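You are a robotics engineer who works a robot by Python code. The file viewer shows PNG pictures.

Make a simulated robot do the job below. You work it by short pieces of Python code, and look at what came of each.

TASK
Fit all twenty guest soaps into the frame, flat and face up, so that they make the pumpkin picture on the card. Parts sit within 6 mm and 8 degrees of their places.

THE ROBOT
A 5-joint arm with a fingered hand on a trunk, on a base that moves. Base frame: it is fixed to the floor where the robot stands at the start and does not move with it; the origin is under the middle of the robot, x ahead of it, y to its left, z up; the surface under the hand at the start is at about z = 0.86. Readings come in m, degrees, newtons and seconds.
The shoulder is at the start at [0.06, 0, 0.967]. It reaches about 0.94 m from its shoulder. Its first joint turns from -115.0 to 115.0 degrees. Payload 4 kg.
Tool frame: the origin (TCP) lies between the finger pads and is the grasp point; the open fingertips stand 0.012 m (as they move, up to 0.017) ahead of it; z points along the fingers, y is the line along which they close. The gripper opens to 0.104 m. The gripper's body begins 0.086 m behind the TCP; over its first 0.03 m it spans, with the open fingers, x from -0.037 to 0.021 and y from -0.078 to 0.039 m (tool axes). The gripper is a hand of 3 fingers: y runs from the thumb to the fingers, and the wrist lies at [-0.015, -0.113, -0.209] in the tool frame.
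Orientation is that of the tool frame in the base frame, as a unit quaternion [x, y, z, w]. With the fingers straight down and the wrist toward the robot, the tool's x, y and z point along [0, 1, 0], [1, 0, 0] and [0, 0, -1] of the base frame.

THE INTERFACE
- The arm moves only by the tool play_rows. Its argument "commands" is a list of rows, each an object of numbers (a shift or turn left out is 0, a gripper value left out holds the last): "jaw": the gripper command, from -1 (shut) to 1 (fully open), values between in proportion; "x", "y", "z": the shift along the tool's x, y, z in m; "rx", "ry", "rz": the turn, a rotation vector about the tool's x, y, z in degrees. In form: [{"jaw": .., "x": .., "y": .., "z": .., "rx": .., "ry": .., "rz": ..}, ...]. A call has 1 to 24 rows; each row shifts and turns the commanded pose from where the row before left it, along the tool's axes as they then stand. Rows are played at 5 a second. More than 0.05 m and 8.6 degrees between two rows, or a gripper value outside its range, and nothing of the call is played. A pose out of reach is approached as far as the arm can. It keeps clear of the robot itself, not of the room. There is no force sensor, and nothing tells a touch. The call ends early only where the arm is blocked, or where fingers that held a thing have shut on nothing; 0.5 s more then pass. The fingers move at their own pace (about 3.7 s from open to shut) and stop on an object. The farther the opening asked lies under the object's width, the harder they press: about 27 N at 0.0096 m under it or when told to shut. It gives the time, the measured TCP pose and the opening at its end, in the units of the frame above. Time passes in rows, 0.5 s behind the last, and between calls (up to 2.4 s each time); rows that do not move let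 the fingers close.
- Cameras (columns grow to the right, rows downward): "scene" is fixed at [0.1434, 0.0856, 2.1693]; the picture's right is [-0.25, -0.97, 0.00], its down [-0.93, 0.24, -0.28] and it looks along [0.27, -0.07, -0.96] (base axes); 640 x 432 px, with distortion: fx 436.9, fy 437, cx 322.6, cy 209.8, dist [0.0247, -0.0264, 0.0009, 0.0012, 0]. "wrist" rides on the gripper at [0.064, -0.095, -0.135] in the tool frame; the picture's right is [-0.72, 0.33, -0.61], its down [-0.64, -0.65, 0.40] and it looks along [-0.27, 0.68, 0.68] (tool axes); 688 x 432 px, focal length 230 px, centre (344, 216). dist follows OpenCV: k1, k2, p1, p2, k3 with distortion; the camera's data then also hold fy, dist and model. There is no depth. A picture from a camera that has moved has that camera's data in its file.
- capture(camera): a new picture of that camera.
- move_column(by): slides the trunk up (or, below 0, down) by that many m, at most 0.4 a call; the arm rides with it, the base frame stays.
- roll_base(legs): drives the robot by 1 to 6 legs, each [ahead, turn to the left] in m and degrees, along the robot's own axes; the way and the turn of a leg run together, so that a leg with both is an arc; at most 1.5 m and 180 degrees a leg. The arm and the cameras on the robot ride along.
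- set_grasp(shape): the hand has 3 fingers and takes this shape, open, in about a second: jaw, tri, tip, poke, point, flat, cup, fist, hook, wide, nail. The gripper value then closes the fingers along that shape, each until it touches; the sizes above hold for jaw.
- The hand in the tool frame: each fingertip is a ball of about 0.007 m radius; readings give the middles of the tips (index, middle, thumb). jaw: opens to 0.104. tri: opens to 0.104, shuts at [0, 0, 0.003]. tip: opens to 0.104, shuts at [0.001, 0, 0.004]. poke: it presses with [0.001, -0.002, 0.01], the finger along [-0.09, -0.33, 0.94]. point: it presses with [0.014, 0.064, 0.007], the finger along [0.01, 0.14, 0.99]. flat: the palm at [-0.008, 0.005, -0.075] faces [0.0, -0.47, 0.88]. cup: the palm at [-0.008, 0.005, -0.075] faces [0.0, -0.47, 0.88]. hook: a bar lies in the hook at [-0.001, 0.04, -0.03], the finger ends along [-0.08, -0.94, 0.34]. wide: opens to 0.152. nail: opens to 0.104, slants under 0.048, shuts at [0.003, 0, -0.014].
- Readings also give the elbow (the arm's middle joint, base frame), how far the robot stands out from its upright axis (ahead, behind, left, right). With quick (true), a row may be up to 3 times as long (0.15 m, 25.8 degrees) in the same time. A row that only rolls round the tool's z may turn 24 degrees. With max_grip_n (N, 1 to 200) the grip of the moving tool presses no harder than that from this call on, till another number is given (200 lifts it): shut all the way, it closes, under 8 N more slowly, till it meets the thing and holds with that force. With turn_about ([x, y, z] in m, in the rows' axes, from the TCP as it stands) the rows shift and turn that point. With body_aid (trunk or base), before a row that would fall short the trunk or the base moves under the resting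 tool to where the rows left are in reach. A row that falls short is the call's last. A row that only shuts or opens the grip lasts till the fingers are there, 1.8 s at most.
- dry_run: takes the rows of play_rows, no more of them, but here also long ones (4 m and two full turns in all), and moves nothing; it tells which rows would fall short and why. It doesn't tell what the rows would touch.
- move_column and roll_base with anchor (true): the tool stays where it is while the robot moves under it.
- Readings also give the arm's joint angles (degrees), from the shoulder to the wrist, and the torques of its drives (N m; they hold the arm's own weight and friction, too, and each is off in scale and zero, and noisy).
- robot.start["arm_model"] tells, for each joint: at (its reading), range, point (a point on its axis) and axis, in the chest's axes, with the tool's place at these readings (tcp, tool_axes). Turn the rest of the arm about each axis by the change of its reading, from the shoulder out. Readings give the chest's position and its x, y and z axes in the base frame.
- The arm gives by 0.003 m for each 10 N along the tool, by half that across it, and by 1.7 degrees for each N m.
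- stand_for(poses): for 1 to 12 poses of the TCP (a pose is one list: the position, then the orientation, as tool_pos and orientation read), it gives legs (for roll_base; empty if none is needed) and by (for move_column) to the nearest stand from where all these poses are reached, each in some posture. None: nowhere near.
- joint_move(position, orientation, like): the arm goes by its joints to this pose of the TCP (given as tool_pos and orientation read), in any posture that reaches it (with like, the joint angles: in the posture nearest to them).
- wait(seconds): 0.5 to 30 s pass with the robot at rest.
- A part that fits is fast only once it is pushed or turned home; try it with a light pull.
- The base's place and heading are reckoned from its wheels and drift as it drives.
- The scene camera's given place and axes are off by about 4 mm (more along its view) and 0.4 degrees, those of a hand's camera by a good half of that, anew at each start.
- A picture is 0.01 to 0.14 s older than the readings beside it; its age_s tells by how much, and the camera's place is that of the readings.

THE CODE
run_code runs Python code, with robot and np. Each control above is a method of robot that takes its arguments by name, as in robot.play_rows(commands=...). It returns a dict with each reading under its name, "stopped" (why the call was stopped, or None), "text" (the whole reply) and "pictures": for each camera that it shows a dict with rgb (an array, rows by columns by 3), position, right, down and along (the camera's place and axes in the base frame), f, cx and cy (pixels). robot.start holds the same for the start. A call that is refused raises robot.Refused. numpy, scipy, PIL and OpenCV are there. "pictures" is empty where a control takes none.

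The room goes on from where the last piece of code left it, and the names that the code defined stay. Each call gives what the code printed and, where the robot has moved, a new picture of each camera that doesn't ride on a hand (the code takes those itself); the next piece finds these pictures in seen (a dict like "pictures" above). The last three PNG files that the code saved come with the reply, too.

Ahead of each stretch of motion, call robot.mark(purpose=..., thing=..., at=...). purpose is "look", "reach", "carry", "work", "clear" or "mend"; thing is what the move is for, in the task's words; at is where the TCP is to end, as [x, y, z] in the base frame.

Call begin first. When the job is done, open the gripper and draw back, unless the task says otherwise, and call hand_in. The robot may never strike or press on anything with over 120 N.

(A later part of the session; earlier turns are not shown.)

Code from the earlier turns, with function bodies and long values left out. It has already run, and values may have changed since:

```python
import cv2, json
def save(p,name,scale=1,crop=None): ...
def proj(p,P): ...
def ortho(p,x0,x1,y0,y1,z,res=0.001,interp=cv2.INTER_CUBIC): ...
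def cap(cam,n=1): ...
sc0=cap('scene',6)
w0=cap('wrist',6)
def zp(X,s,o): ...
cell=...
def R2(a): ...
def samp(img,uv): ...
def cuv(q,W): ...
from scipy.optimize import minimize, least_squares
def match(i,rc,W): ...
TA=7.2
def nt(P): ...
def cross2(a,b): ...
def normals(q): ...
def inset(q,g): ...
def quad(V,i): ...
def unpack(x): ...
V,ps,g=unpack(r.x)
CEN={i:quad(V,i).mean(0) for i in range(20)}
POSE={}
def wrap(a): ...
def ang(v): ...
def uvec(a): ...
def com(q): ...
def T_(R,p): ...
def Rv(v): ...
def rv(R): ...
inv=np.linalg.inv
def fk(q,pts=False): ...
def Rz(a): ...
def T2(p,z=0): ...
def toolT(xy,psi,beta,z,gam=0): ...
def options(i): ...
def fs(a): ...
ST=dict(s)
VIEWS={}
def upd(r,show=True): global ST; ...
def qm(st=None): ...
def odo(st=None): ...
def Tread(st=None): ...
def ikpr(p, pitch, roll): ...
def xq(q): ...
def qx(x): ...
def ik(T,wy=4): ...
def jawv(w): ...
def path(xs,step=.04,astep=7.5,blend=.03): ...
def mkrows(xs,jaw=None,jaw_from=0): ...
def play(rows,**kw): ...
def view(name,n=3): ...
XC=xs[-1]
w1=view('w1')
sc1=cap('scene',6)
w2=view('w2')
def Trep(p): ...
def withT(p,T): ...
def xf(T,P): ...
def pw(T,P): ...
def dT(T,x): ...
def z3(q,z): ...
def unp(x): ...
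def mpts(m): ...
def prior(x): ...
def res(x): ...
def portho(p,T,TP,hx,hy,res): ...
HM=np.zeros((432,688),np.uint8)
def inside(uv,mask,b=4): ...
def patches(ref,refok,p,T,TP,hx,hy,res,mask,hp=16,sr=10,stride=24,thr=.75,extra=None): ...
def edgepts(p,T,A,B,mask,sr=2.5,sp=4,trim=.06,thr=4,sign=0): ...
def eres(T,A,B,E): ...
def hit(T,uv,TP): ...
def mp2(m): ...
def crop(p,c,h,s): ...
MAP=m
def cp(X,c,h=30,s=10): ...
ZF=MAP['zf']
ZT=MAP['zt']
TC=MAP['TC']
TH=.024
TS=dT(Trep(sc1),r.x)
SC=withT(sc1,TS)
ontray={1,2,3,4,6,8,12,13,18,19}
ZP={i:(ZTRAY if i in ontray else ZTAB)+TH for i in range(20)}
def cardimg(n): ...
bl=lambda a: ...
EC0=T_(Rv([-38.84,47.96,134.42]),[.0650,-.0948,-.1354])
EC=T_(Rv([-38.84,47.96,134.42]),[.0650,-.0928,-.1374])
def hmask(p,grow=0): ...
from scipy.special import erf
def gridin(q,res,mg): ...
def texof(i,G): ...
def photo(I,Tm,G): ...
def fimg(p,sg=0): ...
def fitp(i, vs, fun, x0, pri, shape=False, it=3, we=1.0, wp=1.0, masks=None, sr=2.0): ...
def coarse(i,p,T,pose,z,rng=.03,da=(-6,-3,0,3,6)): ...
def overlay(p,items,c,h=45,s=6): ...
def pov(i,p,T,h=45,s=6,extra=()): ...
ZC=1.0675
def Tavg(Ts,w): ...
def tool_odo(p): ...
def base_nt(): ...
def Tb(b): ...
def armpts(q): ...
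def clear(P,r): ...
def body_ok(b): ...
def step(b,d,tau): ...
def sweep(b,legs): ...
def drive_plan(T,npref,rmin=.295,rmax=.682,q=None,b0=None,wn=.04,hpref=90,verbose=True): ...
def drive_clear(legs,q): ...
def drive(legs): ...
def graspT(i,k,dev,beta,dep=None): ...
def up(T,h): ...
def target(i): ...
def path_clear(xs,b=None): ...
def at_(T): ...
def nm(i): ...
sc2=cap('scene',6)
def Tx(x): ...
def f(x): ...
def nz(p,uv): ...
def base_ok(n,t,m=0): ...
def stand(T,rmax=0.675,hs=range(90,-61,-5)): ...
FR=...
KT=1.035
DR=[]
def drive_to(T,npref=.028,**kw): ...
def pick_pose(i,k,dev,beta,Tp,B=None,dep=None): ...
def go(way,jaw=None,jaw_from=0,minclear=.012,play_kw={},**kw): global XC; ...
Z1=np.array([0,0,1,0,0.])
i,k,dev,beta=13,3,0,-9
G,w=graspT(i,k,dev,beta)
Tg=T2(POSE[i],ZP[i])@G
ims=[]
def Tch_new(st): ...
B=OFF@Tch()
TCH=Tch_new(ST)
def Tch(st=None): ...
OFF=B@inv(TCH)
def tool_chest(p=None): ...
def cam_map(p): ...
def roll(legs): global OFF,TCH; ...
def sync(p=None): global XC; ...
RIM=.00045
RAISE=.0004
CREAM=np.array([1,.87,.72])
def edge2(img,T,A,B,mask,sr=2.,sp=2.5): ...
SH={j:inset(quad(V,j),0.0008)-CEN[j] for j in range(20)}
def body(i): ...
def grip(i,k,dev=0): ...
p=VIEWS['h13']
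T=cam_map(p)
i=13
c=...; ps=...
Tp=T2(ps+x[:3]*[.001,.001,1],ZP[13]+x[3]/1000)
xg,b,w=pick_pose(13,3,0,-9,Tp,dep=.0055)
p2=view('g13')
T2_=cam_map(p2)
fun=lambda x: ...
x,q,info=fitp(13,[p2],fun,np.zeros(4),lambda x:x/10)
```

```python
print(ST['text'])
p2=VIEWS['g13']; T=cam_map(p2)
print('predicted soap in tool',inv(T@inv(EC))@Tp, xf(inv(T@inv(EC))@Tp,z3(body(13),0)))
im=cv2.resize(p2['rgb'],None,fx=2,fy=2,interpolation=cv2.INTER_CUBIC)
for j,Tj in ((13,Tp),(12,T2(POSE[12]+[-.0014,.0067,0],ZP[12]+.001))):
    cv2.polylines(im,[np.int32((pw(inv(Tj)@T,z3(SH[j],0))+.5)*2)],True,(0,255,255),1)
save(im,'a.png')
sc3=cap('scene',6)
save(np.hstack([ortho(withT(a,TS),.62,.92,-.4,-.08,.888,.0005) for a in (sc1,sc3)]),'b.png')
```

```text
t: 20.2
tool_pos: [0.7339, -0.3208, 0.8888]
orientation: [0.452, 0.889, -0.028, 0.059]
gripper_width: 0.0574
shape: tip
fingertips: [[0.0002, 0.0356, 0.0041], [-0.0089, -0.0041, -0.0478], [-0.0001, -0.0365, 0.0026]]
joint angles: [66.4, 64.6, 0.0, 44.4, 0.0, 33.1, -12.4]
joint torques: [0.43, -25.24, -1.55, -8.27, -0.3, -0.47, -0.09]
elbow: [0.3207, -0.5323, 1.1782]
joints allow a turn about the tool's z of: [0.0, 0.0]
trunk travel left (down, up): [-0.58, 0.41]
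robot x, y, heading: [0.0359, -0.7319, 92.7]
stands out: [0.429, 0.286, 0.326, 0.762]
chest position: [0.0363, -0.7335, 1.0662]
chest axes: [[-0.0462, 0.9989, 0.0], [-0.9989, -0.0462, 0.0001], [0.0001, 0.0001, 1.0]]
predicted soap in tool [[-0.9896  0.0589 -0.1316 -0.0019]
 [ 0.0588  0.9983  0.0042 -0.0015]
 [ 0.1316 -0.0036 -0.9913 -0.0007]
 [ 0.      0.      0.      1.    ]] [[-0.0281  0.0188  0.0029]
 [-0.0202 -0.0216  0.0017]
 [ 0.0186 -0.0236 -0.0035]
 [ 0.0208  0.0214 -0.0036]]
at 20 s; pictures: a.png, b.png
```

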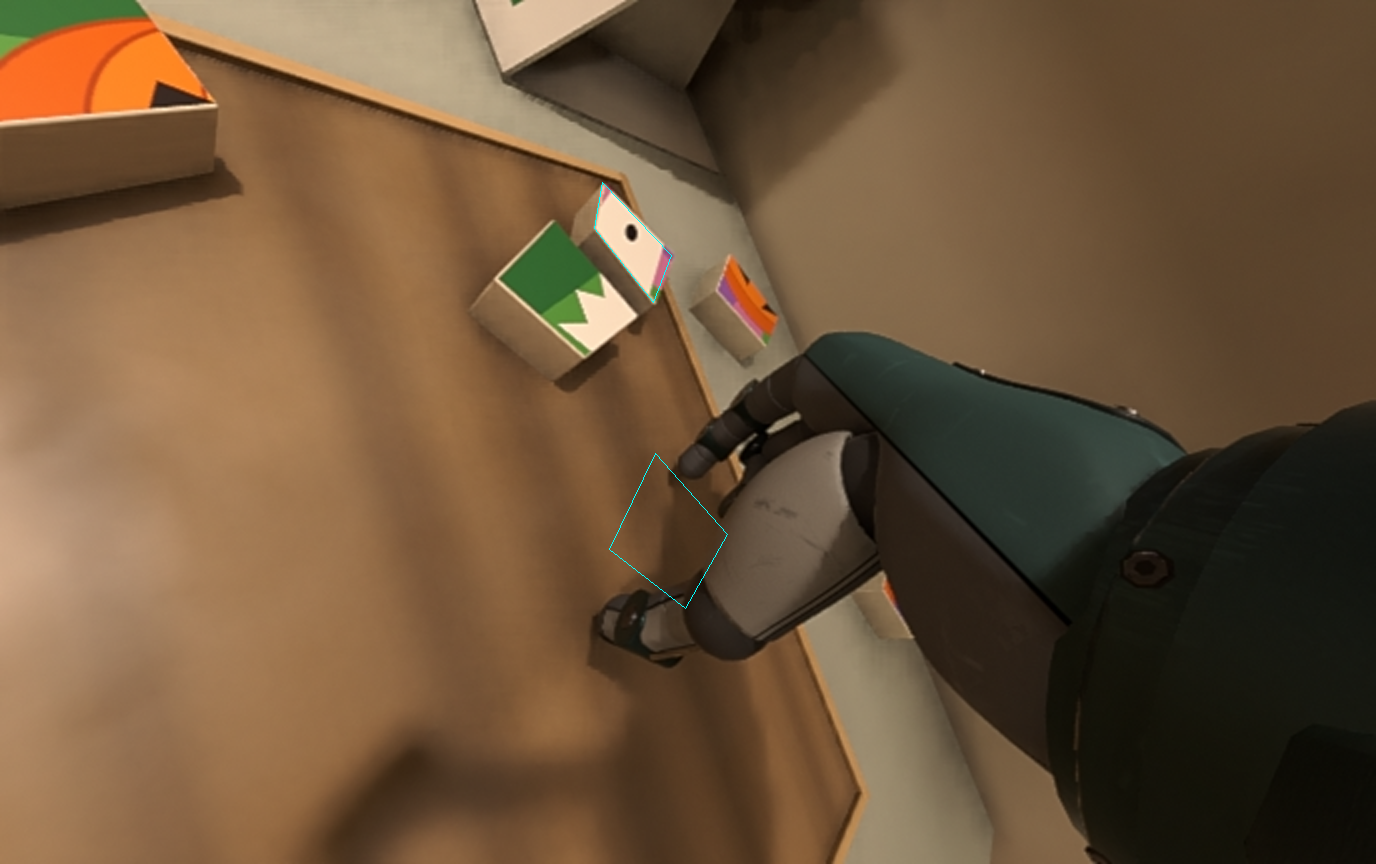

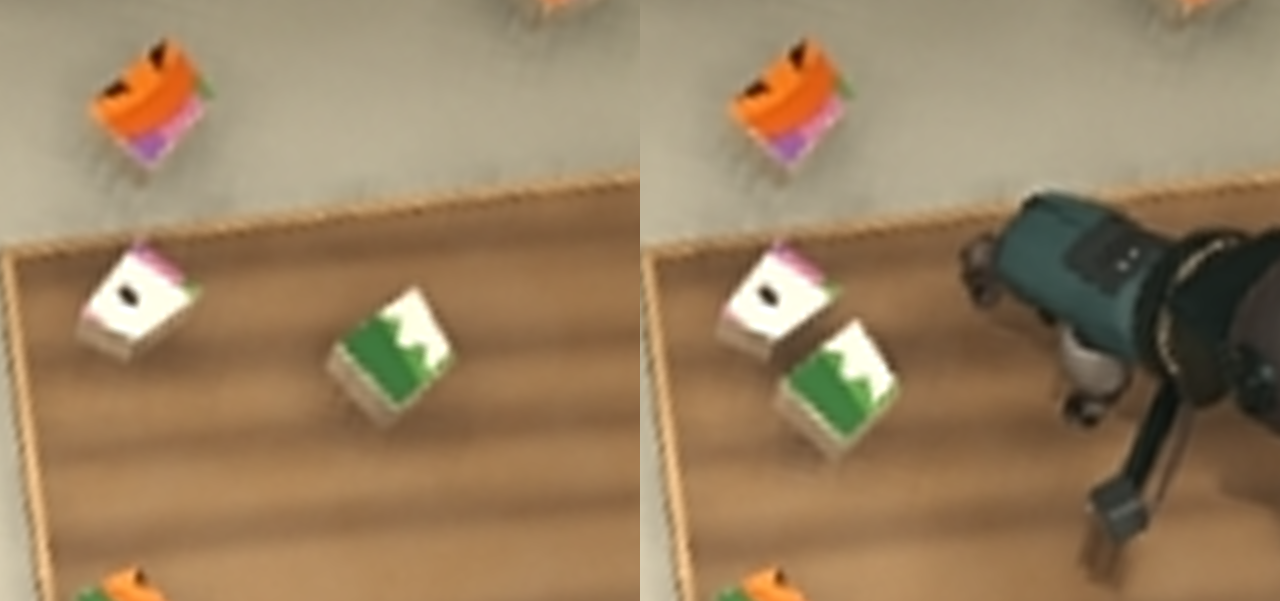

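```python
def Tbz(b): return T2(np.r_[R2(TA)@b[:2],b[2]+TA],0)
def ring(r,z):
    o=[];nn=[]
    for k in range(12):
        u=uvec(30*k); v=uvec(30*k+90)
        for t in np.linspace(-.8,.8,9): o.append(np.r_[r*(u+v*t*np.tan(np.radians(15))),z]); nn.append(np.r_[u,0])
    return np.array(o),np.array(nn)
def sedges(img,b,par,sr):
    im=img.astype(np.float32); out=[]
    for ri,(r,z) in enumerate((par[:2],par[2:4])):
        P,N=ring(r,z); B=Tbz(b); uv=proj(SC,xf(B,P)); e=proj(SC,xf(B,P+np.cross([0,0,1],N)*1e-3))-uv; e/=np.linalg.norm(e,axis=1)[:,None]; nn=np.c_[-e[:,1],e[:,0]]; nn*=np.sign(((proj(SC,xf(B,P+N*1e-3))-uv)*nn).sum(1))[:,None]
        ss=np.arange(-sr-3,sr+3.01,.25); g=uv[:,None]+nn[:,None]*ss[None,:,None]; pr=sum(samp(im,g+a*e[:,None]) for a in (-1,0,1))/3; L=pr[...,1:].mean(2)
        sg=1 if ri==0 else -1; d=(L[:,4:]-L[:,:-4])*sg
        for k in range(len(P)):
            if not(6<uv[k,0]<633 and 6<uv[k,1]<425): continue
            j=10+d[k,10:-10].argmax(); c=pr[k,j+2+sg*11]; o=pr[k,j+2-sg*11]
            if d[k,j]<18 or d[k,j]<max(d[k,j-1],d[k,j+1]) or not(1.04<c[0]/c[1]<1.24 and 1.04<c[1]/c[2]<1.26 and 70<c[1]<170): continue
            if ri==0 and not(.9<o[0]/o[1]<1.12): continue
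            out.append(np.r_[ri*len(P)+k,uv[k]+nn[k]*(ss[j+2]+.125*(d[k,j-1]-d[k,j+1])/(d[k,j-1]-2*d[k,j]+d[k,j+1]-1e-9)),nn[k]])
    return np.array(out).reshape(-1,5)
def sres(b,par,E):
    P=np.r_[ring(*par[:2])[0],ring(*par[2:4])[0]][E[:,0].astype(int)]; return ((proj(SC,xf(Tbz(b),P))-E[:,1:3])*E[:,3:]).sum(1)
# base pose here from the soaps seen by the wrist camera
T=cam_map(VIEWS['h13']); print(base_nt(),nt([-.0005,.0065]))
bw=base_nt()-np.r_[nt([.0005,.0065]),0]
par=np.array([.2,.26,.265,.21]); b1=bw.copy(); b0=np.r_[nt([-.002,0]),-TA]
for sr in (4,3,2,2):
    E0=sedges(sc0['rgb'],b0,par,sr); E1=sedges(sc3['rgb'],b1,par,sr)
    r=least_squares(lambda x:np.r_[sres(b0,x[:4],E0)/.3,sres(x[4:],x[:4],E1)/.3,(x[4:]-bw)/[.01,.003,1],(x[:4]-par)/.1],np.r_[par,b1],loss='cauchy',x_scale=[.001]*6+[.1]); par,b1=r.x[:4],r.x[4:]; print(len(E0),len(E1),par,b1,np.median(abs(r.fun))*.3)
BPAR=par
def base_scene(img,b):
    bb=b.copy()
    for sr in (6,4,2,2):
        E=sedges(img,bb,BPAR,sr); r=least_squares(lambda x:np.r_[sres(x,BPAR,E)/(.3 if sr<3 else 1),(x-b)/[.03,.03,3]],bb,loss='cauchy',x_scale=[.001,.001,.1]); bb=r.x
    return bb,np.sqrt(np.diag(inv(r.jac.T@r.jac))),len(E)
print(base_scene(sc0['rgb'],b0+[.01,.01,1.5]),base_scene(sc1['rgb'],b0),base_scene(sc2['rgb'],np.array([-.0226,-.7892,88.62])),base_scene(sc3['rgb'],bw))
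p2=VIEWS['g13']; T=cam_map(p2); c,ps=coarse(13,p2,T,POSE[13]+[-.016,.1,0],ZP[13]); print(c,ps)
POSE[13]=ps-[.0005,.0065,0]
```

```text
[-0.0176 -0.73   88.8235] [0.0003 0.0065]
55 104 [0.2141 0.2396 0.2754 0.1668] [-0.0231 -0.7368 88.6318] 0.19673910977499892
55 155 [0.2139 0.2423 0.2751 0.1722] [-0.0228 -0.7359 88.6201] 0.14286524666555045
56 152 [0.2141 0.2401 0.2754 0.1698] [-0.023  -0.7368 88.5941] 0.13143338278283725
56 152 [0.2141 0.2404 0.2754 0.1701] [-0.023  -0.7367 88.5997] 0.14301519497645293
(array([-0.0041,  0.0048, -7.5129]), array([0.0003, 0.0003, 0.3277]), 61) (array([-0.0041,  0.0047, -7.5076]), array([0.0003, 0.0003, 0.3525]), 62) (array([-0.0241, -0.7935, 88.7758]), array([0.0002, 0.0002, 0.2862]), 114) (array([-0.023 , -0.7367, 88.5904]), array([0.0002, 0.0002, 0.2357]), 152)
8.417732579081326 [  0.7309  -0.1761 -43.0709]
at 20 s; pictures: none, as the robot has not moved
```

```python
def set_base(b):
    global OFF
    OFF=Tb(b)@inv(TCH)
def scene_fix(w=(.7,.7,.6)):
    b=base_nt(); bb,sd,n=base_scene(cap('scene',3)['rgb'],b); print('scene base',bb,'diff',bb-b,'sd',sd,n)
    if n>25 and sd[2]<.8: set_base(b+(bb-b)*np.array(w)*min(1,.4/sd[2]))
scene_fix((1,1,.7))
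def drive_to(T,npref=.028,**kw):
    kw.setdefault('wn',.015)
    legs,b=drive_plan(T,npref,**kw)
    if not legs: return
    c=drive_clear(legs,qm()); assert c.min()>.015,c
    if len(legs)>1 and legs[0][0]==0:
        roll(legs[:1]); scene_fix(); legs,b=drive_plan(T,npref,**kw); c=drive_clear(legs,qm()); assert c.min()>.012,c
        assert legs[0][0]!=0
    roll(legs); scene_fix()
def shrink(x,d):
    v=x[:2]-[.06,0]; return np.r_[x[:2]-v/np.linalg.norm(v)*d,x[2:]]
def polar(a,b,n=6):
    # waypoints from a to b that keep the wrist at a steady distance from the shoulder
    qa,qb=qx(a),qx(b); o=[]
    for u in np.arange(1,n)/n:
        x=xq(qa+(qb-qa)*u); x[2]=a[2]+(b[2]-a[2])*u+(.02*np.sin(np.pi*u) if abs(a[4]-b[4])>90 else 0); o.append(x)
    return o+[b]
def pre_drive(T,h,lift,npref=.028,**kw):
    kw.setdefault('wn',.015); legs,b=drive_plan(T,npref,**kw); xh=ik(inv(Tb(b))@up(T,h))[0]; x1=XC+lift*Z1; why=None
    for d in np.arange(0,.35,.02):
        try:
            x=shrink(xh,d); c=drive_clear(legs,qx(x)) if legs else np.ones(3)
            if c.min()<.035: why=('drive',c); continue
            way=[x1]+(polar(x1,x) if abs(x[4]-x1[4])>90 or abs(qx(x)[0]-qx(x1)[0])>30 else [x]); c=path_clear(path([XC]+way)[2:])
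            if c[:3].min()<min(.03,path_clear([XC])[:3].min()-.002): why=('arm',c); continue
            print('drawn in by',d); return way,d
        except ValueError as e: why=e
    raise RuntimeError('no way %s'%(why,))
def find(i,name,shape=True,rng=.03):
    p=view(name); T=cam_map(p); c,ps=coarse(i,p,T,POSE[i],ZP[i],rng)
    fun=lambda x:[inv(T2(ps+x[:3]*[.001,.001,1],ZP[i]+x[3]/1000))@T]
    x,q,info=fitp(i,[p],fun,np.zeros(4),lambda x:x/[10,10,10,.8],shape=shape)
    vis=inside(pw(fun(x)[0],z3(gridin(q,.002,0),0)),hmask(p)).mean()
    print('find',i,'cost %.1f vis %.2f'%(c,vis),ps-POSE[i],x,info,((q-SH[i])*1000).ravel().round(1))
    return dict(p=p,T=T,Tp=T2(ps+x[:3]*[.001,.001,1],ZP[i]+x[3]/1000),q=q,c=c,vis=vis,im=overlay(p,[(fun(x)[0],z3(q,0),(0,255,255))],pw(fun(x)[0],[0,0,-.008]),50,5))
def approach(i,k,dev,beta,lift=.06,open_by=.016,**kw):
    global J
    G,w=graspT(i,k,dev,beta); Tg=T2(POSE[i],ZP[i])@G; J=dict(i=i,k=k,dev=dev,beta=beta)
    way,d=pre_drive(Tg,.06,lift,**kw)
    robot.mark(purpose='reach',thing=nm(i),at=at_(Tg))
    go(way,jaw=w+open_by,jaw_from=2); drive_to(Tg,**kw); sync()
    x,b,w=pick_pose(i,k,dev,beta,T2(POSE[i],ZP[i])); print('lean',b,'offset',x-XC)
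    if np.linalg.norm((x-XC)[:2])>.012: go([x+.04*Z1])
    J['f']=find(i,'h%d'%i); save(J['f']['im'],'a.png')
sync(); approach(15,3,0,0)
```

```text
scene base [-0.023  -0.7367 88.5834] diff [-0.0054 -0.0067 -0.2402] sd [0.0002 0.0002 0.2359] 152
legs [[0.422, -12.0], [0.0, -6.655]] end [ 0.031 -0.319 70.   ] a -35.2 r 0.528
drawn in by 0.0
go 15 rows clear [0.189 0.162 1.171 0.875] err [0.  1.7 0.6 0.1 0.1] w 0.0574
legs [[0.422, -12.0], [0.0, -6.655]] end [ 0.031 -0.319 70.   ] a -35.2 r 0.528
rolled [[0.422, -12.0], [0.0, -6.655]] odo [  0.4087  -0.0483 -18.8249] base [ 0.0366 -0.3293 69.1717] t 27.0
scene base [ 0.0317 -0.3235 69.4425] diff [-0.0049  0.0058  0.2708] sd [0.0002 0.0002 0.2698] 115
lean 0.22286327988801702 offset [ 0.0125  0.0022 -0.0605 -0.0257  0.2944]
go 2 rows clear [0.433 0.297 1.034 0.909] err [-0.1  0.6 -0.7  0.2 -0.1] w 0.0574
find 15 cost 26.2 vis 0.82 [ 0.    -0.005 -3.   ] [ 0.6795 -1.6217  0.6346 -2.776 ] photo [10.0] edges 2:-0.03 10:-0.00 19:-0.02 22:0.00 sd [0.09 0.19 0.1  0.32] [ 1.  -0.   0.2 -0.4  1.5 -0.6 -0.2 -0.3]
at 28 s; pictures: scene, a.png
```

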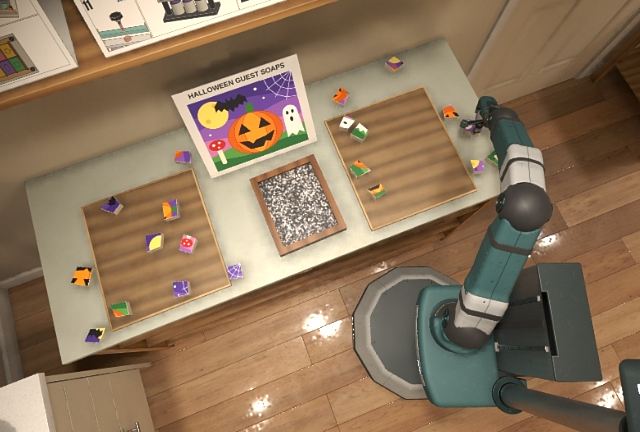

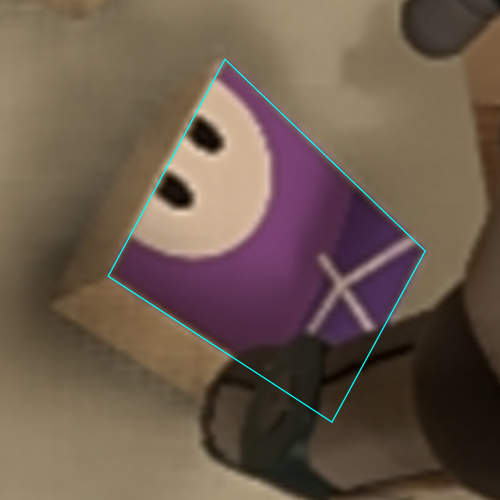

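```python
def setshape(i,q):
    SH[i]=q
def descend(dep=None):
    i=J['i']; f=J['f']; assert f['c']<35; SH[i]=f['q']; sync(f['p'])
    xg,b,w=pick_pose(i,J['k'],J['dev'],J['beta'],f['Tp'],dep=dep); J.update(b=b,w=w,dep=dep); print('lean %.1f w %.4f'%(b,w),xg-XC,qx(xg).round(0))
    go([xg+.022*Z1,xg],step=.025,blend=.008,minclear=.002); return check_grasp()
def check_grasp():
    i=J['i']; f=J['f']; p=view('g%d'%i); T=cam_map(p); Tp=f['Tp']; ps0=np.r_[Tp[:2,3],ang(Tp[:3,0])]
    c,ps=coarse(i,p,T,ps0,Tp[2,3],.008,(0,))
    fun=lambda x:[inv(T2(ps+x[:3]*[.001,.001,1],Tp[2,3]+x[3]/1000))@T]
    x,q,info=fitp(i,[p],fun,np.zeros(4),lambda x:x/[10,10,10,1.]); G=graspT(i,J['k'],J['dev'],J['b'],J['dep'])[0]
    A=fun(x)[0]@inv(EC); e=Rz(-ang(G[:3,1]))@(A[:3,3]-G[:3,3])*1000
    print('at grasp cost %.1f'%c,ps-ps0,x,info,'\n tool off (along, across, up) mm',e.round(1),'rot',rv(A[:3,:3]@G[:3,:3].T).round(1))
    J['g']=dict(p=p,T=T,Tc=fun(x)[0],c=c,e=e); save(pov(i,p,fun(x)[0],55,5),'a.png'); return c<35 and abs(e[:2]).max()<3
descend(.0055)
```

```text
lean 1.3 w 0.0432 [-0.0068 -0.0023 -0.0426 -0.1877  1.7764] [105.  39.  95.   9.   2.]
go 3 rows clear [0.427 0.298 1.034 0.866] err [-0.5 -0.4  0.8  0.   0.4] w 0.0574
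at grasp cost 46.5 [0. 0. 0.] [ 0.0724 -0.8464 -0.1218 -0.0584] photo [11.2] edges - 10:0.15 22:-0.19 11:-0.00 sd [0.11 0.16 0.17 0.24] 
 tool off (along, across, up) mm [0.1 0.3 0.3] rot [ 0.   0.3 -0.2]
at 29 s; pictures: scene, a.png
```

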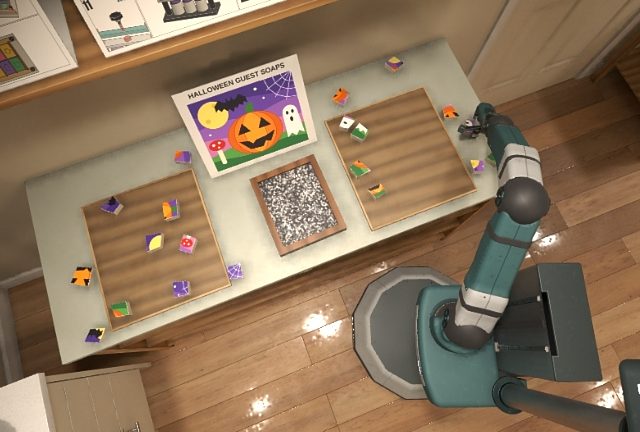

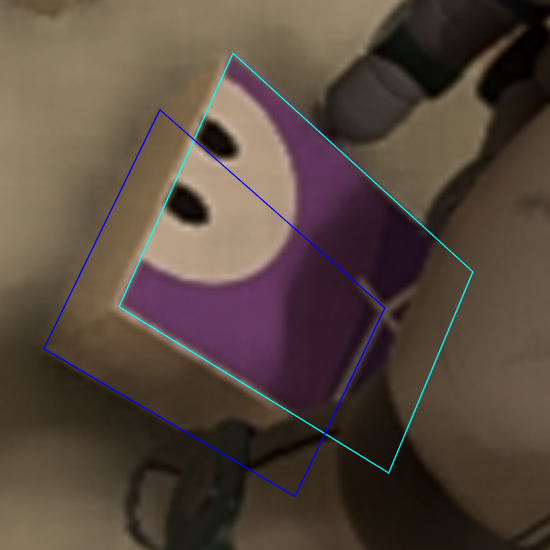

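```python
r=play([{'jaw':-1}],max_grip_n=8); print(r['text'])
p=view('c15'); i=15
_K={}
def photo(I,Tm,G):
    key=(len(G),float(G.sum()))
    if key not in _K:
        if len(_K)>40: _K.clear()
        ij=np.round((G-G.min(0))/.0009).astype(int); _K[key]=(ij[:,0],ij[:,1],tuple(ij.max(0)+1))
    a,b,shp=_K[key]
    def sm(v,s):
        z=np.zeros(shp); z[a,b]=v; return cv2.GaussianBlur(z,(0,0),s,borderType=cv2.BORDER_CONSTANT)[a,b]
    g=(sm((I*Tm).sum(1),3)+1)/(sm((Tm*Tm).sum(1),3)+1); Tg=Tm*g[:,None]
    A=np.zeros((len(G),3,6))
    for c in range(3): A[:,c,c]=Tg[:,c]
    A[:,:,3]=50; A[:,:,4]=Tg.mean(1)[:,None]; A[:,:,5]=Tg*Tg/255; A=A.reshape(-1,6); y=I.ravel()
    e=(A@np.linalg.solve(A.T@A+1e-3*np.eye(6),A.T@y)-y)/np.mean(g)
    return np.sign(e)*12*np.sqrt(np.log1p((e/12)**2))*1.5
Tc=J['g']['Tc']
def P6(x): return T_(Rv(x[3:6]),np.array(x[:3])/1000)
for n in ('g15','c15'):
    fun=lambda x:[inv(P6(x))@Tc]
    x,q,info=fitp(i,[VIEWS[n]],fun,np.zeros(6),lambda x:x/[10,10,3,5,5,10]); print(x,info)
    x,q,info=fitp(i,[VIEWS[n]],fun,np.zeros(6),lambda x:x/[10,10,.1,.1,.1,10]); print(x,info)
    print(xf(fun(x)[0]@inv(EC),np.array(VIEWS[n]['st']['fingertips'])[[0,2]]), (normals(body(i))@xf(fun(x)[0]@inv(EC),np.array(VIEWS[n]['st']['fingertips'])[[0,2]])[:,:2].T-(body(i)*normals(body(i))).sum(1)[:,None]).max(0))
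save(np.uint8(255*(pov(i,p,fun(x)[0],55,8)/255)**.6),'a.png')
```

```text
t: 30.6
tool_pos: [0.6394, -0.5822, 0.8796]
orientation: [0.878, 0.478, 0.012, -0.006]
gripper_width: 0.0386
shape: tip
fingertips: [[0.0, 0.0253, 0.0041], [-0.0093, -0.0034, -0.0527], [0.0002, -0.0283, 0.0027]]
joint angles: [105.0, 39.1, 0.0, 94.6, 0.0, 9.3, 2.4]
joint torques: [0.5, -19.86, -1.78, -7.58, -0.31, -0.42, -0.07]
elbow: [0.2899, -0.3903, 1.3089]
joints allow a turn about the tool's z of: [0.0, 0.0]
trunk travel left (down, up): [-0.58, 0.41]
robot x, y, heading: [0.0647, -0.3246, 73.8]
stands out: [0.286, 0.286, 0.326, 0.673]
chest position: [0.0652, -0.3235, 1.0661]
chest axes: [[0.2775, 0.9607, 0.0001], [-0.9607, 0.2775, 0.0001], [0.0001, -0.0001, 1.0]]
[ 0.008   0.3931 -0.4941  0.1506 -0.3752 -0.0094] photo [9.6] edges - 11:0.01 22:0.08 11:-0.07 sd [0.1  0.16 0.22 0.17 0.21 0.14]
[-0.1908  0.0763 -0.0511 -0.0438 -0.0345  0.0789] photo [9.7] edges - 11:0.09 22:0.09 11:-0.04 sd [0.04 0.07 0.09 0.08 0.09 0.12]
[[ 0.0022  0.0356 -0.0057]
 [-0.0028 -0.0363 -0.0043]] [0.0143 0.0144]
[-0.118   2.3968 -0.0937 -0.2618 -0.1657 -0.2743] photo [9.5] edges - 7:-0.01 21:0.04 8:0.14 sd [0.11 0.19 0.27 0.19 0.21 0.15]
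[-0.1621  2.3462 -0.0293 -0.0819 -0.0168 -0.1675] photo [9.6] edges - 7:0.06 21:0.07 8:0.18 sd [0.04 0.08 0.09 0.08 0.09 0.13]
[[ 0.0015  0.0231 -0.0057]
 [-0.0024 -0.0304 -0.0044]] [0.0018 0.0085]
at 31 s; pictures: scene, a.png
```

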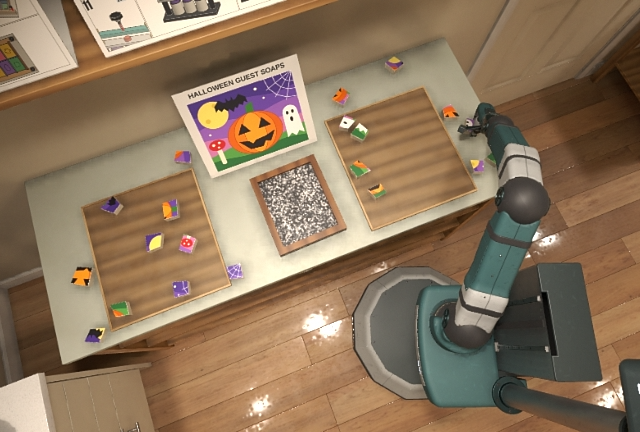

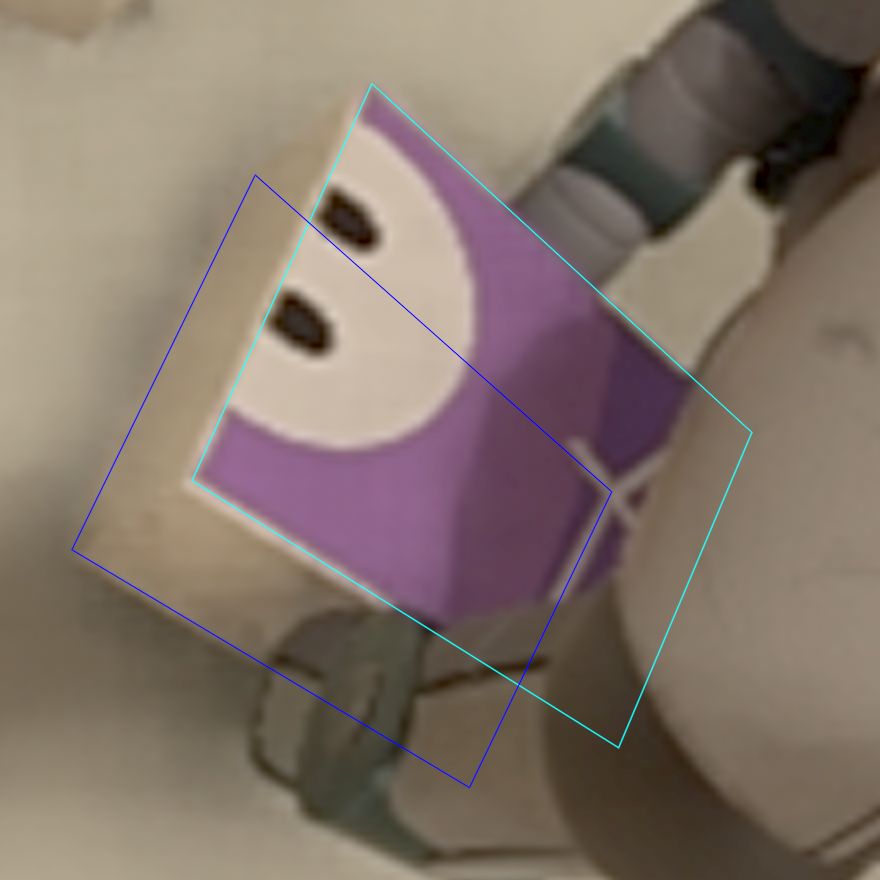

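```python
def circ(E,c,r):
    d=c-E[:3,3]; d/=np.linalg.norm(d); a=np.cross(d,[0,0,1]); a/=np.linalg.norm(a); b=np.cross(d,a); th=np.linspace(0,6.283,40)[:,None]; return c+r*(a*np.cos(th)+b*np.sin(th))
rows=[]
for f in (0,2):
    ims=[]
    for n in ('w0','w0b','h15','c15'):
        c=np.array(VIEWS[n]['st']['fingertips'][f]); im,g=crop(VIEWS[n],pw(EC,c),22,10); im=np.uint8(255*(im/255)**.5)
        cv2.polylines(im,[np.int32(g(pw(EC,circ(EC,c,.007))))],True,(0,255,255),1)
        if n=='w0': cv2.polylines(im,[np.int32(g(pw(EC,circ(EC,np.array(VIEWS[n]['st']['fingertips'][1]),.007))))],True,(0,255,255),1)
        ims.append(im)
    rows.append(np.hstack(ims))
save(np.vstack(rows),'a.png')
```

```text
at 31 s; pictures: a.png
```

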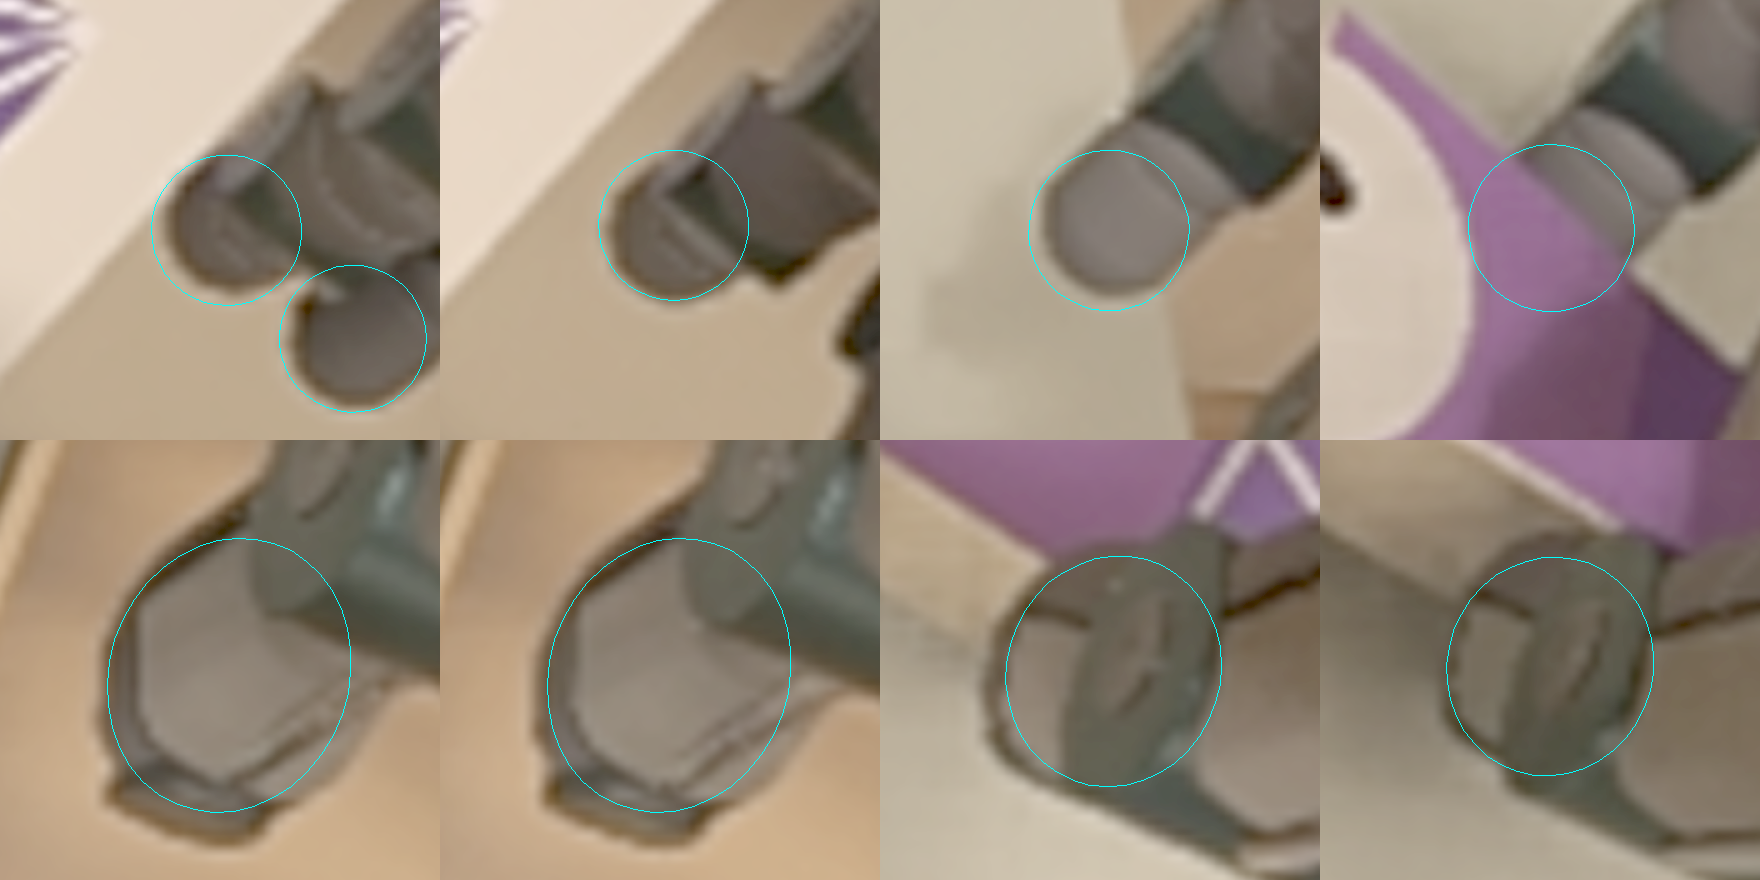

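```python
EC[:3,3]=[.0662,-.0952,-.1392]; b=base_nt(); OFF[2,3]=-.0038; TH=.023
ZP={i:(.888 if i in ontray else .880) for i in range(20)}
def hmask(p,grow=0):
    M_=np.zeros((432,688),np.uint8)
    cv2.fillPoly(M_,[np.int32(np.array([(740,385),(820,325),(1376,380),(1376,864),(1040,864),(865,610),(745,668),(690,650),(682,595),(700,565),(716,520),(716,495)])/2)],1)
    ft=np.array(p['st']['fingertips']); a=pw(EC,ft[0]); b=pw(EC,ft[2]); I=lambda v:tuple(int(round(x)) for x in v)
    cv2.line(M_,I(a+[2,-2]),(392,198),1,19+grow); cv2.line(M_,I(a+[14,-14]),(392,198),1,27+grow); cv2.line(M_,I(b),(360,305),1,28+grow); cv2.line(M_,I(b+[10,3]),(360,305),1,37+grow); cv2.line(M_,I(b+[14,14]),(360,310),1,34+grow)
    return M_
def coarse(i,p,T,pose,z,rng=.03,da=(-6,-3,0,3,6),mk=None):
    G=gridin(SH[i],.0025,.001); Tm=texof(i,G); im=fimg(p,1.); best=(1e9,); mk=hmask(p) if mk is None else mk
    g=np.arange(-rng,rng+1e-6,.001); D=np.stack(np.meshgrid(g,g),-1).reshape(-1,1,2); Lt=np.log(Tm+20)
    for a in da:
        uv=pw(T,z3(G@R2(pose[2]+a).T+pose[:2]+D,z)); d=np.log(samp(im,uv)+20)-Lt; w=inside(uv,mk); n=w.sum(1)+1
        l=d.mean(2); lm=np.clip((l*w).sum(1)/n,-.7,.3)
        c=100*np.sqrt(((((d-l[...,None])**2).sum(2)+.3*(l-lm[:,None])**2)*w).sum(1)/n)+10*(1-w.mean(1))+1e3*(w.mean(1)<.45); j=c.argmin()
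        if c[j]<best[0]: best=(c[j],np.r_[pose[:2]+D[j,0],pose[2]+a])
    return best
def inhand(p,sd=(3,3,1,4,4,4)):
    i=J['i']; Tc=J['Tc']; fun=lambda x:[inv(P6(x))@Tc]
    x,q,info=fitp(i,[p],fun,np.zeros(6),lambda x:x/np.array(sd),sr=1.5); print('in hand',x.round(2),info); return fun(x)[0],x
def held(p):
    i=J['i']; Tc=J['g']['Tc']; c,ps=coarse(i,p,Tc,np.zeros(3),0,.008,(-4,0,4)); Tc=inv(T2(ps))@Tc; fun=lambda x:[inv(P6(x))@Tc]
    x,q,info=fitp(i,[p],fun,np.zeros(6),lambda x:x/[10,10,.2,.3,.3,10]); J['Tc']=fun(x)[0]
    ft=xf(J['Tc']@inv(EC),np.array(p['st']['fingertips'])[[0,2]]); n=normals(body(i))
    print('held cost %.1f'%c,ps,x.round(2),info,'\n tip depth',(-ft[:,2]*1000).round(1),'from faces',((n@ft[:,:2].T-(body(i)*n).sum(1)[:,None]).max(0)*1000).round(1),'width',p['st']['gripper_width'],round(J['w'],4))
    J['tipdepth']=-ft[:,2]; return c
held(VIEWS['c15'])
TF=T2(FR,ZF); PM=mp2(MAP)
f1,u1=portho(w1,MAP['T']['w1'],TF,.1,.122,.0005); f2,u2=portho(w2,MAP['T']['w2'],TF,.1,.122,.0005)
a=cv2.GaussianBlur(cv2.erode(inside(u1,HM).astype(np.float32),np.ones((15,15))),(0,0),4)[...,None]; FREF=np.uint8(f1*a+f2*(1-a))
FOK=np.zeros(FREF.shape[:2],bool); FOK[24:-24,24:-26]=True
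CREF,u=portho(w0,MAP['T']['w0'],TC,.15,.18,.0007); COK=inside(u,HM); COK[:15]=COK[-25:]=False; COK[:,:15]=COK[:,-15:]=False
PL={}
def hull(M_,T,i,grow=2):
    h=cv2.convexHull(np.int32(np.clip(pw(T,np.r_[z3(body(i),0),z3(body(i),-TH)]),-3000,3000))); cv2.fillPoly(M_,[h],1)
    if grow: cv2.polylines(M_,[h],True,1,2*grow)
    return M_
def PT(i,ps=None): return T2(FR,ZF+TH)@T2(PL[i] if ps is None else ps)
def loc(p,Tc=None,big=False,extra={}):
    T0_=cam_map(p); T=T0_.copy(); m0=hmask(p,4)
    if Tc is not None: hull(m0,Tc,J['i'])
    x=np.zeros(6)
    for it,sr in enumerate(([50] if big else [])+[14,6,5]):
        m1=m0.copy()
        for j,ps in {**PL,**extra}.items(): hull(m1,inv(PT(j,ps))@T,j,3)
        m2=m1.copy()
        for k in range(4): cv2.fillPoly(m2,[np.int32(np.clip(pw(T,PM[[k,(k+1)%4,4+(k+1)%4,4+k]]),-3000,3000))],1)
        X1,U1=patches(FREF,FOK,p,T,TF,.1,.122,.0005,m2,hp=14,sr=sr,stride=20,thr=.7); X2,U2=patches(CREF,COK,p,T,TC,.15,.18,.0007,m1,sr=sr,stride=28,thr=.8)
        ed=[(PM[b+k],PM[b+(k+1)%4]) for b in (0,4) for k in range(4)]; ed=[(A,B,edgepts(p,T,A,B,m1,sr=1.5 if sr<10 else 4,sp=6)) for A,B in ed] if sr<20 else []
        def f(x,parts=False):
            Tn=dT(T0_,x); o=[(pw(Tn,X1)-U1).ravel(),(pw(Tn,X2)-U2).ravel()]+[eres(Tn,A,B,E) for A,B,E in ed]
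            return o if parts else np.r_[np.concatenate(o)/(.3 if sr<10 else 1.5),x/[30,30,1.5,.3,.3,3]]
        r=least_squares(f,x,loss='soft_l1' if it==0 else 'cauchy'); x=r.x; T=dT(T0_,x)
    print('loc',x.round(2),' '.join('%d:%.2f'%(len(e),np.median(abs(e))) if len(e) else '-' for e in f(x,True)),'sd',np.sqrt(np.diag(inv(r.jac.T@r.jac+1e-6*np.eye(6)))).round(2))
    return T
def rebase(p,T):
    # shift and turn the base estimate so that the tool is where the picture shows it
    global OFF
    A=cam_map(p)@inv(EC); B=T@inv(EC); a=rv(B[:3,:3]@A[:3,:3].T)[2]
    OFF=T2(np.r_[B[:2,3],a])@T2(np.r_[-A[:2,3],0])@OFF
def fview(p,T,Tc=None,h=75,s=5):
    it=[(T,PM[4:8],(255,255,0))]+[(inv(PT(j))@T,z3(SH[j],0),(0,255,0)) for j in PL]
    if Tc is not None: it+=[(Tc,z3(SH[J['i']],0),(0,255,255)),(Tc,z3(body(J['i']),-TH),(0,0,255))]
    return np.uint8(255*(overlay(p,it,(300,275),h,s)/255)**.75)
def carry(npref=.028,**kw):
    i=J['i']; G=J['Tc']@inv(EC); Tt=target(i)@G; sync()
    way,d=pre_drive(Tt,.05,.07,npref,**kw)
    robot.mark(purpose='carry',thing=nm(i),at=at_(Tt))
    go(way,minclear=.002); p=view('l%d'%i); Tc,x=inhand(p)
    assert abs(x[:3]).max()<3 and abs(x[3:]).max()<5 and ST['gripper_width']>J['w']-.008
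    drive_to(Tt,npref,**kw); p=view('p%d'%i); T=loc(p,Tc,True); rebase(p,T); J['last']=(p,T); print('base',base_nt())
    print('tilt left',ik(inv(OFF@TCH)@Tt)[1].round(2)); save(fview(p,T,Tc,110,3),'a.png')
carry()
```

```text
held cost 20.4 [0.    0.002 0.   ] [-0.16  0.28  0.05 -0.3  -0.19 -0.34] photo [9.8] edges - 7:0.02 21:0.05 10:0.14 sd [0.07 0.1  0.14 0.13 0.15 0.12] 
 tip depth [7.6 6.4] from faces [4.4 6.1] width 0.0386 0.0432
legs [[0.0, 20.666], [0.223, 0.0]] end [ 0.033 -0.102 90.   ] a 0.2 r 0.314
drawn in by 0.0
go 9 rows clear [0.367 0.3   1.034 0.864] err [-0.6  0.2  0.3 -0.  -0.2] w 0.0387
in hand [ 0.03 -0.19  0.14 -0.25 -0.39  0.54] photo [9.7] edges - 7:0.01 21:-0.27 9:0.02 sd [0.11 0.17 0.24 0.18 0.2  0.15]
legs [[0.0, 20.666], [0.223, 0.0]] end [ 0.033 -0.102 90.   ] a 0.2 r 0.314
rolled [[0.0, 20.666]] odo [-0.0002 -0.0001 19.8117] base [ 0.0331 -0.3255 89.8393] t 34.7
scene base [ 0.0316 -0.3234 89.9999] diff [-0.0015  0.0021  0.1606] sd [0.0002 0.0002 0.2447] 117
legs [[0.222, 0.0]] end [ 0.032 -0.102 89.936] a 0.2 r 0.315
rolled [[0.222, 0.0]] odo [0.2155 0.0013 0.1437] base [ 0.031  -0.1086 90.0844] t 36.7
scene base [ 0.0315 -0.105  90.1068] diff [0.0005 0.0036 0.0224] sd [0.0003 0.0003 0.3163] 68
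loc [ 4.45 -2.42  0.05 -0.04  0.13  0.22] 470:0.04 110:0.04 20:0.16 3:0.32 47:0.82 38:0.03 19:0.04 - 29:0.43 29:0.05 sd [0.05 0.14 0.14 0.03 0.02 0.01]
base [ 0.0356 -0.1103 90.3164]
tilt left [ 0.02 -0.76  0.03]
at 37 s; pictures: scene, a.png
```

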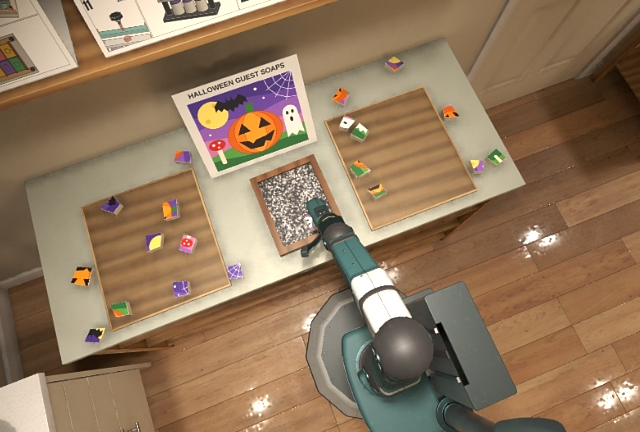

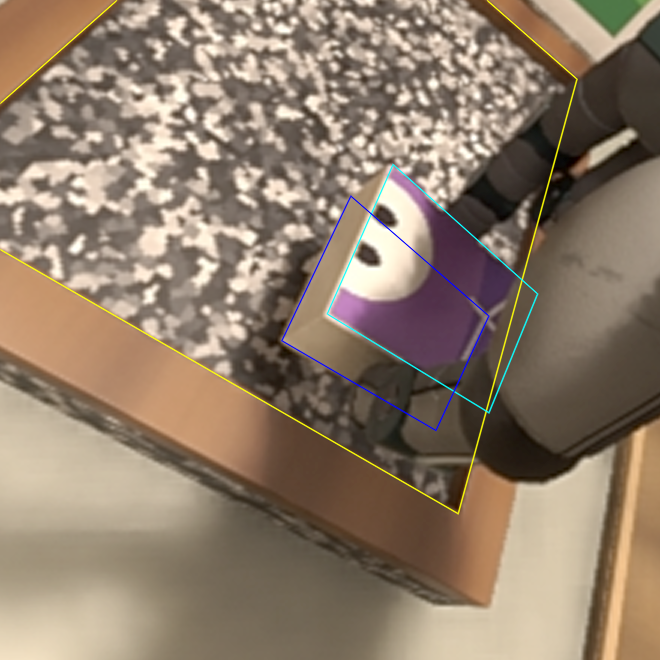

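```python
p,T=J['last']; m1=hull(hmask(p,4),J['Tc'],15)
for k in (2,6):
    E=edgepts(p,T,PM[k],PM[k+1],m1,sr=2); print(k,np.median(xf(inv(TF),hit(T,E[:,1:3],T2(FR,ZT)))[:,1]))
HI=MAP['hi'].copy(); ATC={v:k for k,v in cell.items()}; DIRS=[(-1,0),(0,1),(1,0),(0,-1)]
def bq(i,ps): return body(i)@R2(ps[2]).T+ps[:2]
def gaps(i,ps,pl=None):
    pl=PL if pl is None else pl; q=bq(i,ps); o={}
    for k,(dr,dc) in enumerate(DIRS):
        rc=(cell[i][0]+dr,cell[i][1]+dc); e=q[[k,(k+1)%4]]
        if rc not in ATC: n=-np.array([dr,dc]); o[k]=abs(n)@HI-e@n
        elif ATC[rc] in pl: q2=bq(ATC[rc],pl[ATC[rc]]); k2=(k+2)%4; o[k]=(e-q2[k2])@normals(q2)[k2]
    return {k:v*1000 for k,v in o.items()}
def gs(g): return ' '.join('%s(%.1f,%.1f)'%('RNLF'[k],*v) for k,v in g.items())
def plan_target(i,want,bias=(0,0)):
    mk=lambda x:np.r_[CEN[i]+x[:2]/1000,x[2]]
    def f(x):
        g=gaps(i,mk(x)); return np.concatenate([(g[k]-want[k])*np.where(g[k]<want[k],2,1) if k in want else 2*np.minimum(g[k]-.8,0) for k in g]+[(x[:2]-bias)*.15,[x[2]*.4]])
    x=least_squares(f,np.zeros(3)).x; print('target',i,x.round(2),gs(gaps(i,mk(x)))); return mk(x)
def where(name):
    i=J['i']; p=view(name); Tc,x=inhand(p,(.7,.3,.4,.5,1.5,1.5)); T=loc(p,Tc); rebase(p,T); Tp=T@inv(Tc); L=inv(T2(FR,ZF+TH))@Tp
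    mid=xf(L,[0,0,-TH*.6]); ps=np.r_[mid[:2],ang(L[:3,0])]; e=(ps-J['tp'])*[1e3,1e3,1]
    print('soap: off target',e.round(2),'height %.1f'%(L[2,3]*1000),'tilt',np.degrees(L[:2,2]).round(1),gs(gaps(i,ps)))
    J.update(last=(p,T),Tcn=Tc,e=e,h=L[2,3],ps=ps); save(fview(p,T,Tc),'a.png'); return e
def xplace(ps,h):
    p,T=J['last']; Tc=J.get('Tcn',J['Tc']); G=Tc@inv(EC); B=T@inv(EC)@inv(tool_chest(p)); Tp=up(PT(J['i'],ps),h); Tt=inv(B)@Tp@G
    for it in range(2):
        x,e=ik(Tt); d=xf(inv(B)@Tp,[0,0,-TH*.6])-xf(fk(qx(x))@inv(G),[0,0,-TH*.6]); Tt[:3,3]+=d
    return ik(Tt)[0]
def lower(off,h=.014):
    sync(J['last'][0]); x=xplace(J['tp']+np.r_[np.array(off)/1000,0],h)
    go([x+.018*Z1,x],step=.022,blend=.006); return where('a%d'%J['i'])
print((SH[15]+CEN[15])*1000)
J['tp']=plan_target(15,{1:1.0},(-.3,0))
lower((0,2))
```

```text
2 -0.1305929933504993
6 -0.11096158598203676
[[  48.4372  -71.3697]
 [  42.3546 -109.6158]
 [  -5.0259 -109.7708]
 [  -5.8587  -63.7083]]
target 15 [-0.3  -0.13 -0.15] N(1.0,1.0)
go 3 rows clear [0.224 0.412 0.757 0.9  ] err [ 0.  -0.3  1.1 -0.1 -0.2] w 0.0387
in hand [-0.06 -0.34  0.35 -0.32 -0.59  0.49] photo [14.5] edges - 7:0.08 21:-0.33 6:0.25 sd [0.07 0.12 0.16 0.16 0.21 0.14]
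loc [-0.11  0.36 -0.26 -0.04  0.17 -0.05] 428:0.05 94:0.07 18:0.56 4:0.50 53:0.80 39:0.06 20:0.05 - 23:0.50 30:0.09 sd [0.05 0.13 0.13 0.03 0.02 0.01]
soap: off target [-0.04  1.42  0.64] height 14.3 tilt [0.2 0.3] N(2.7,2.1)
at 38 s; pictures: scene, a.png
```

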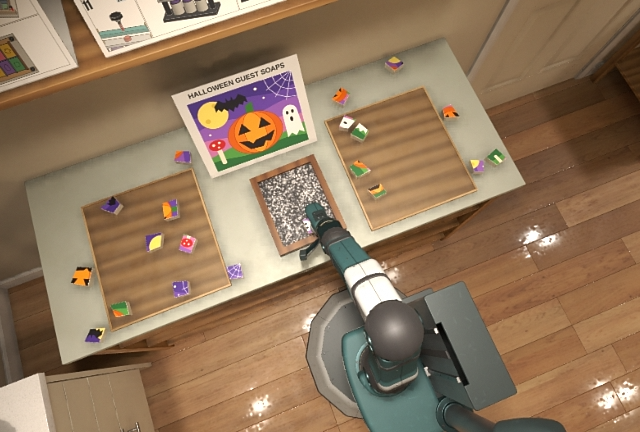

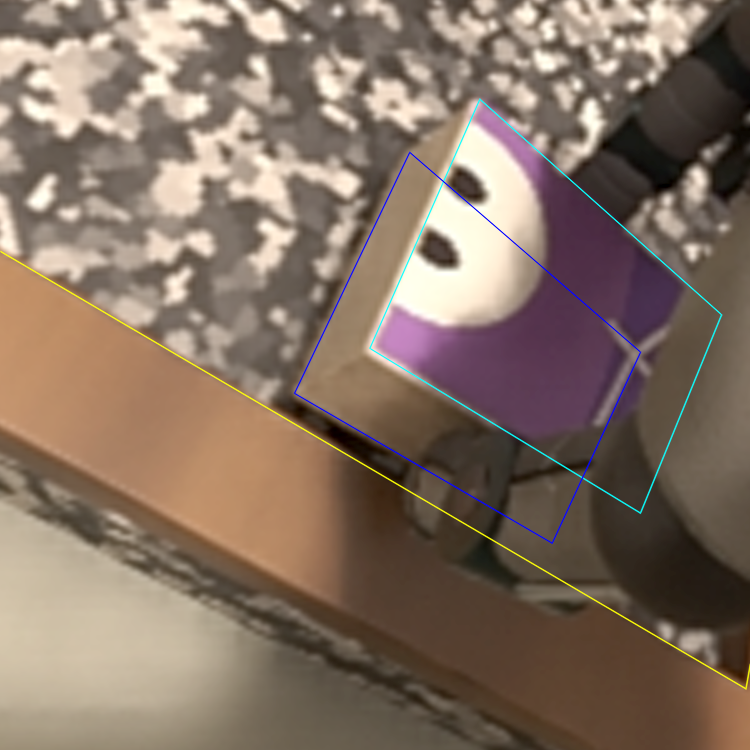

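```python
HI=np.array([.089,.111]); PM[[2,3,6,7]]+=TF[:3,1]*.00035
def seat(h,name='b'):
    sync(J['last'][0]); x=xplace(J['tp'],h); way=[x]
    if J['h']-h>.006: way=[xplace(J['tp'],max(h+.003,.0115)),x]
    go(way,step=.008,blend=.002); return where('%s%d'%(name,J['i']))
J['tp']=plan_target(15,{1:0.9},(-.3,0))
seat(.0022)
```

```text
target 15 [-0.3   0.05 -0.15] N(0.9,0.9)
go 3 rows clear [0.222 0.412 0.757 0.888] err [ 0.7 -0.4  1.6  0.2  0. ] w 0.0387
in hand [-0.02 -0.34  0.35 -0.44 -0.75  0.6 ] photo [14.9] edges - 7:-0.01 21:-0.22 8:0.28 sd [0.08 0.13 0.17 0.16 0.2  0.13]
loc [-0.02 -0.28 -0.36 -0.02  0.13  0.03] 432:0.05 84:0.07 24:0.20 4:0.33 55:0.30 40:0.06 21:0.04 - 18:0.36 30:0.08 sd [0.05 0.12 0.12 0.03 0.02 0.01]
soap: off target [-0.24  0.03  0.2 ] height 3.2 tilt [0.4 0.3] N(1.0,0.8)
at 39 s; pictures: scene, a.png
```

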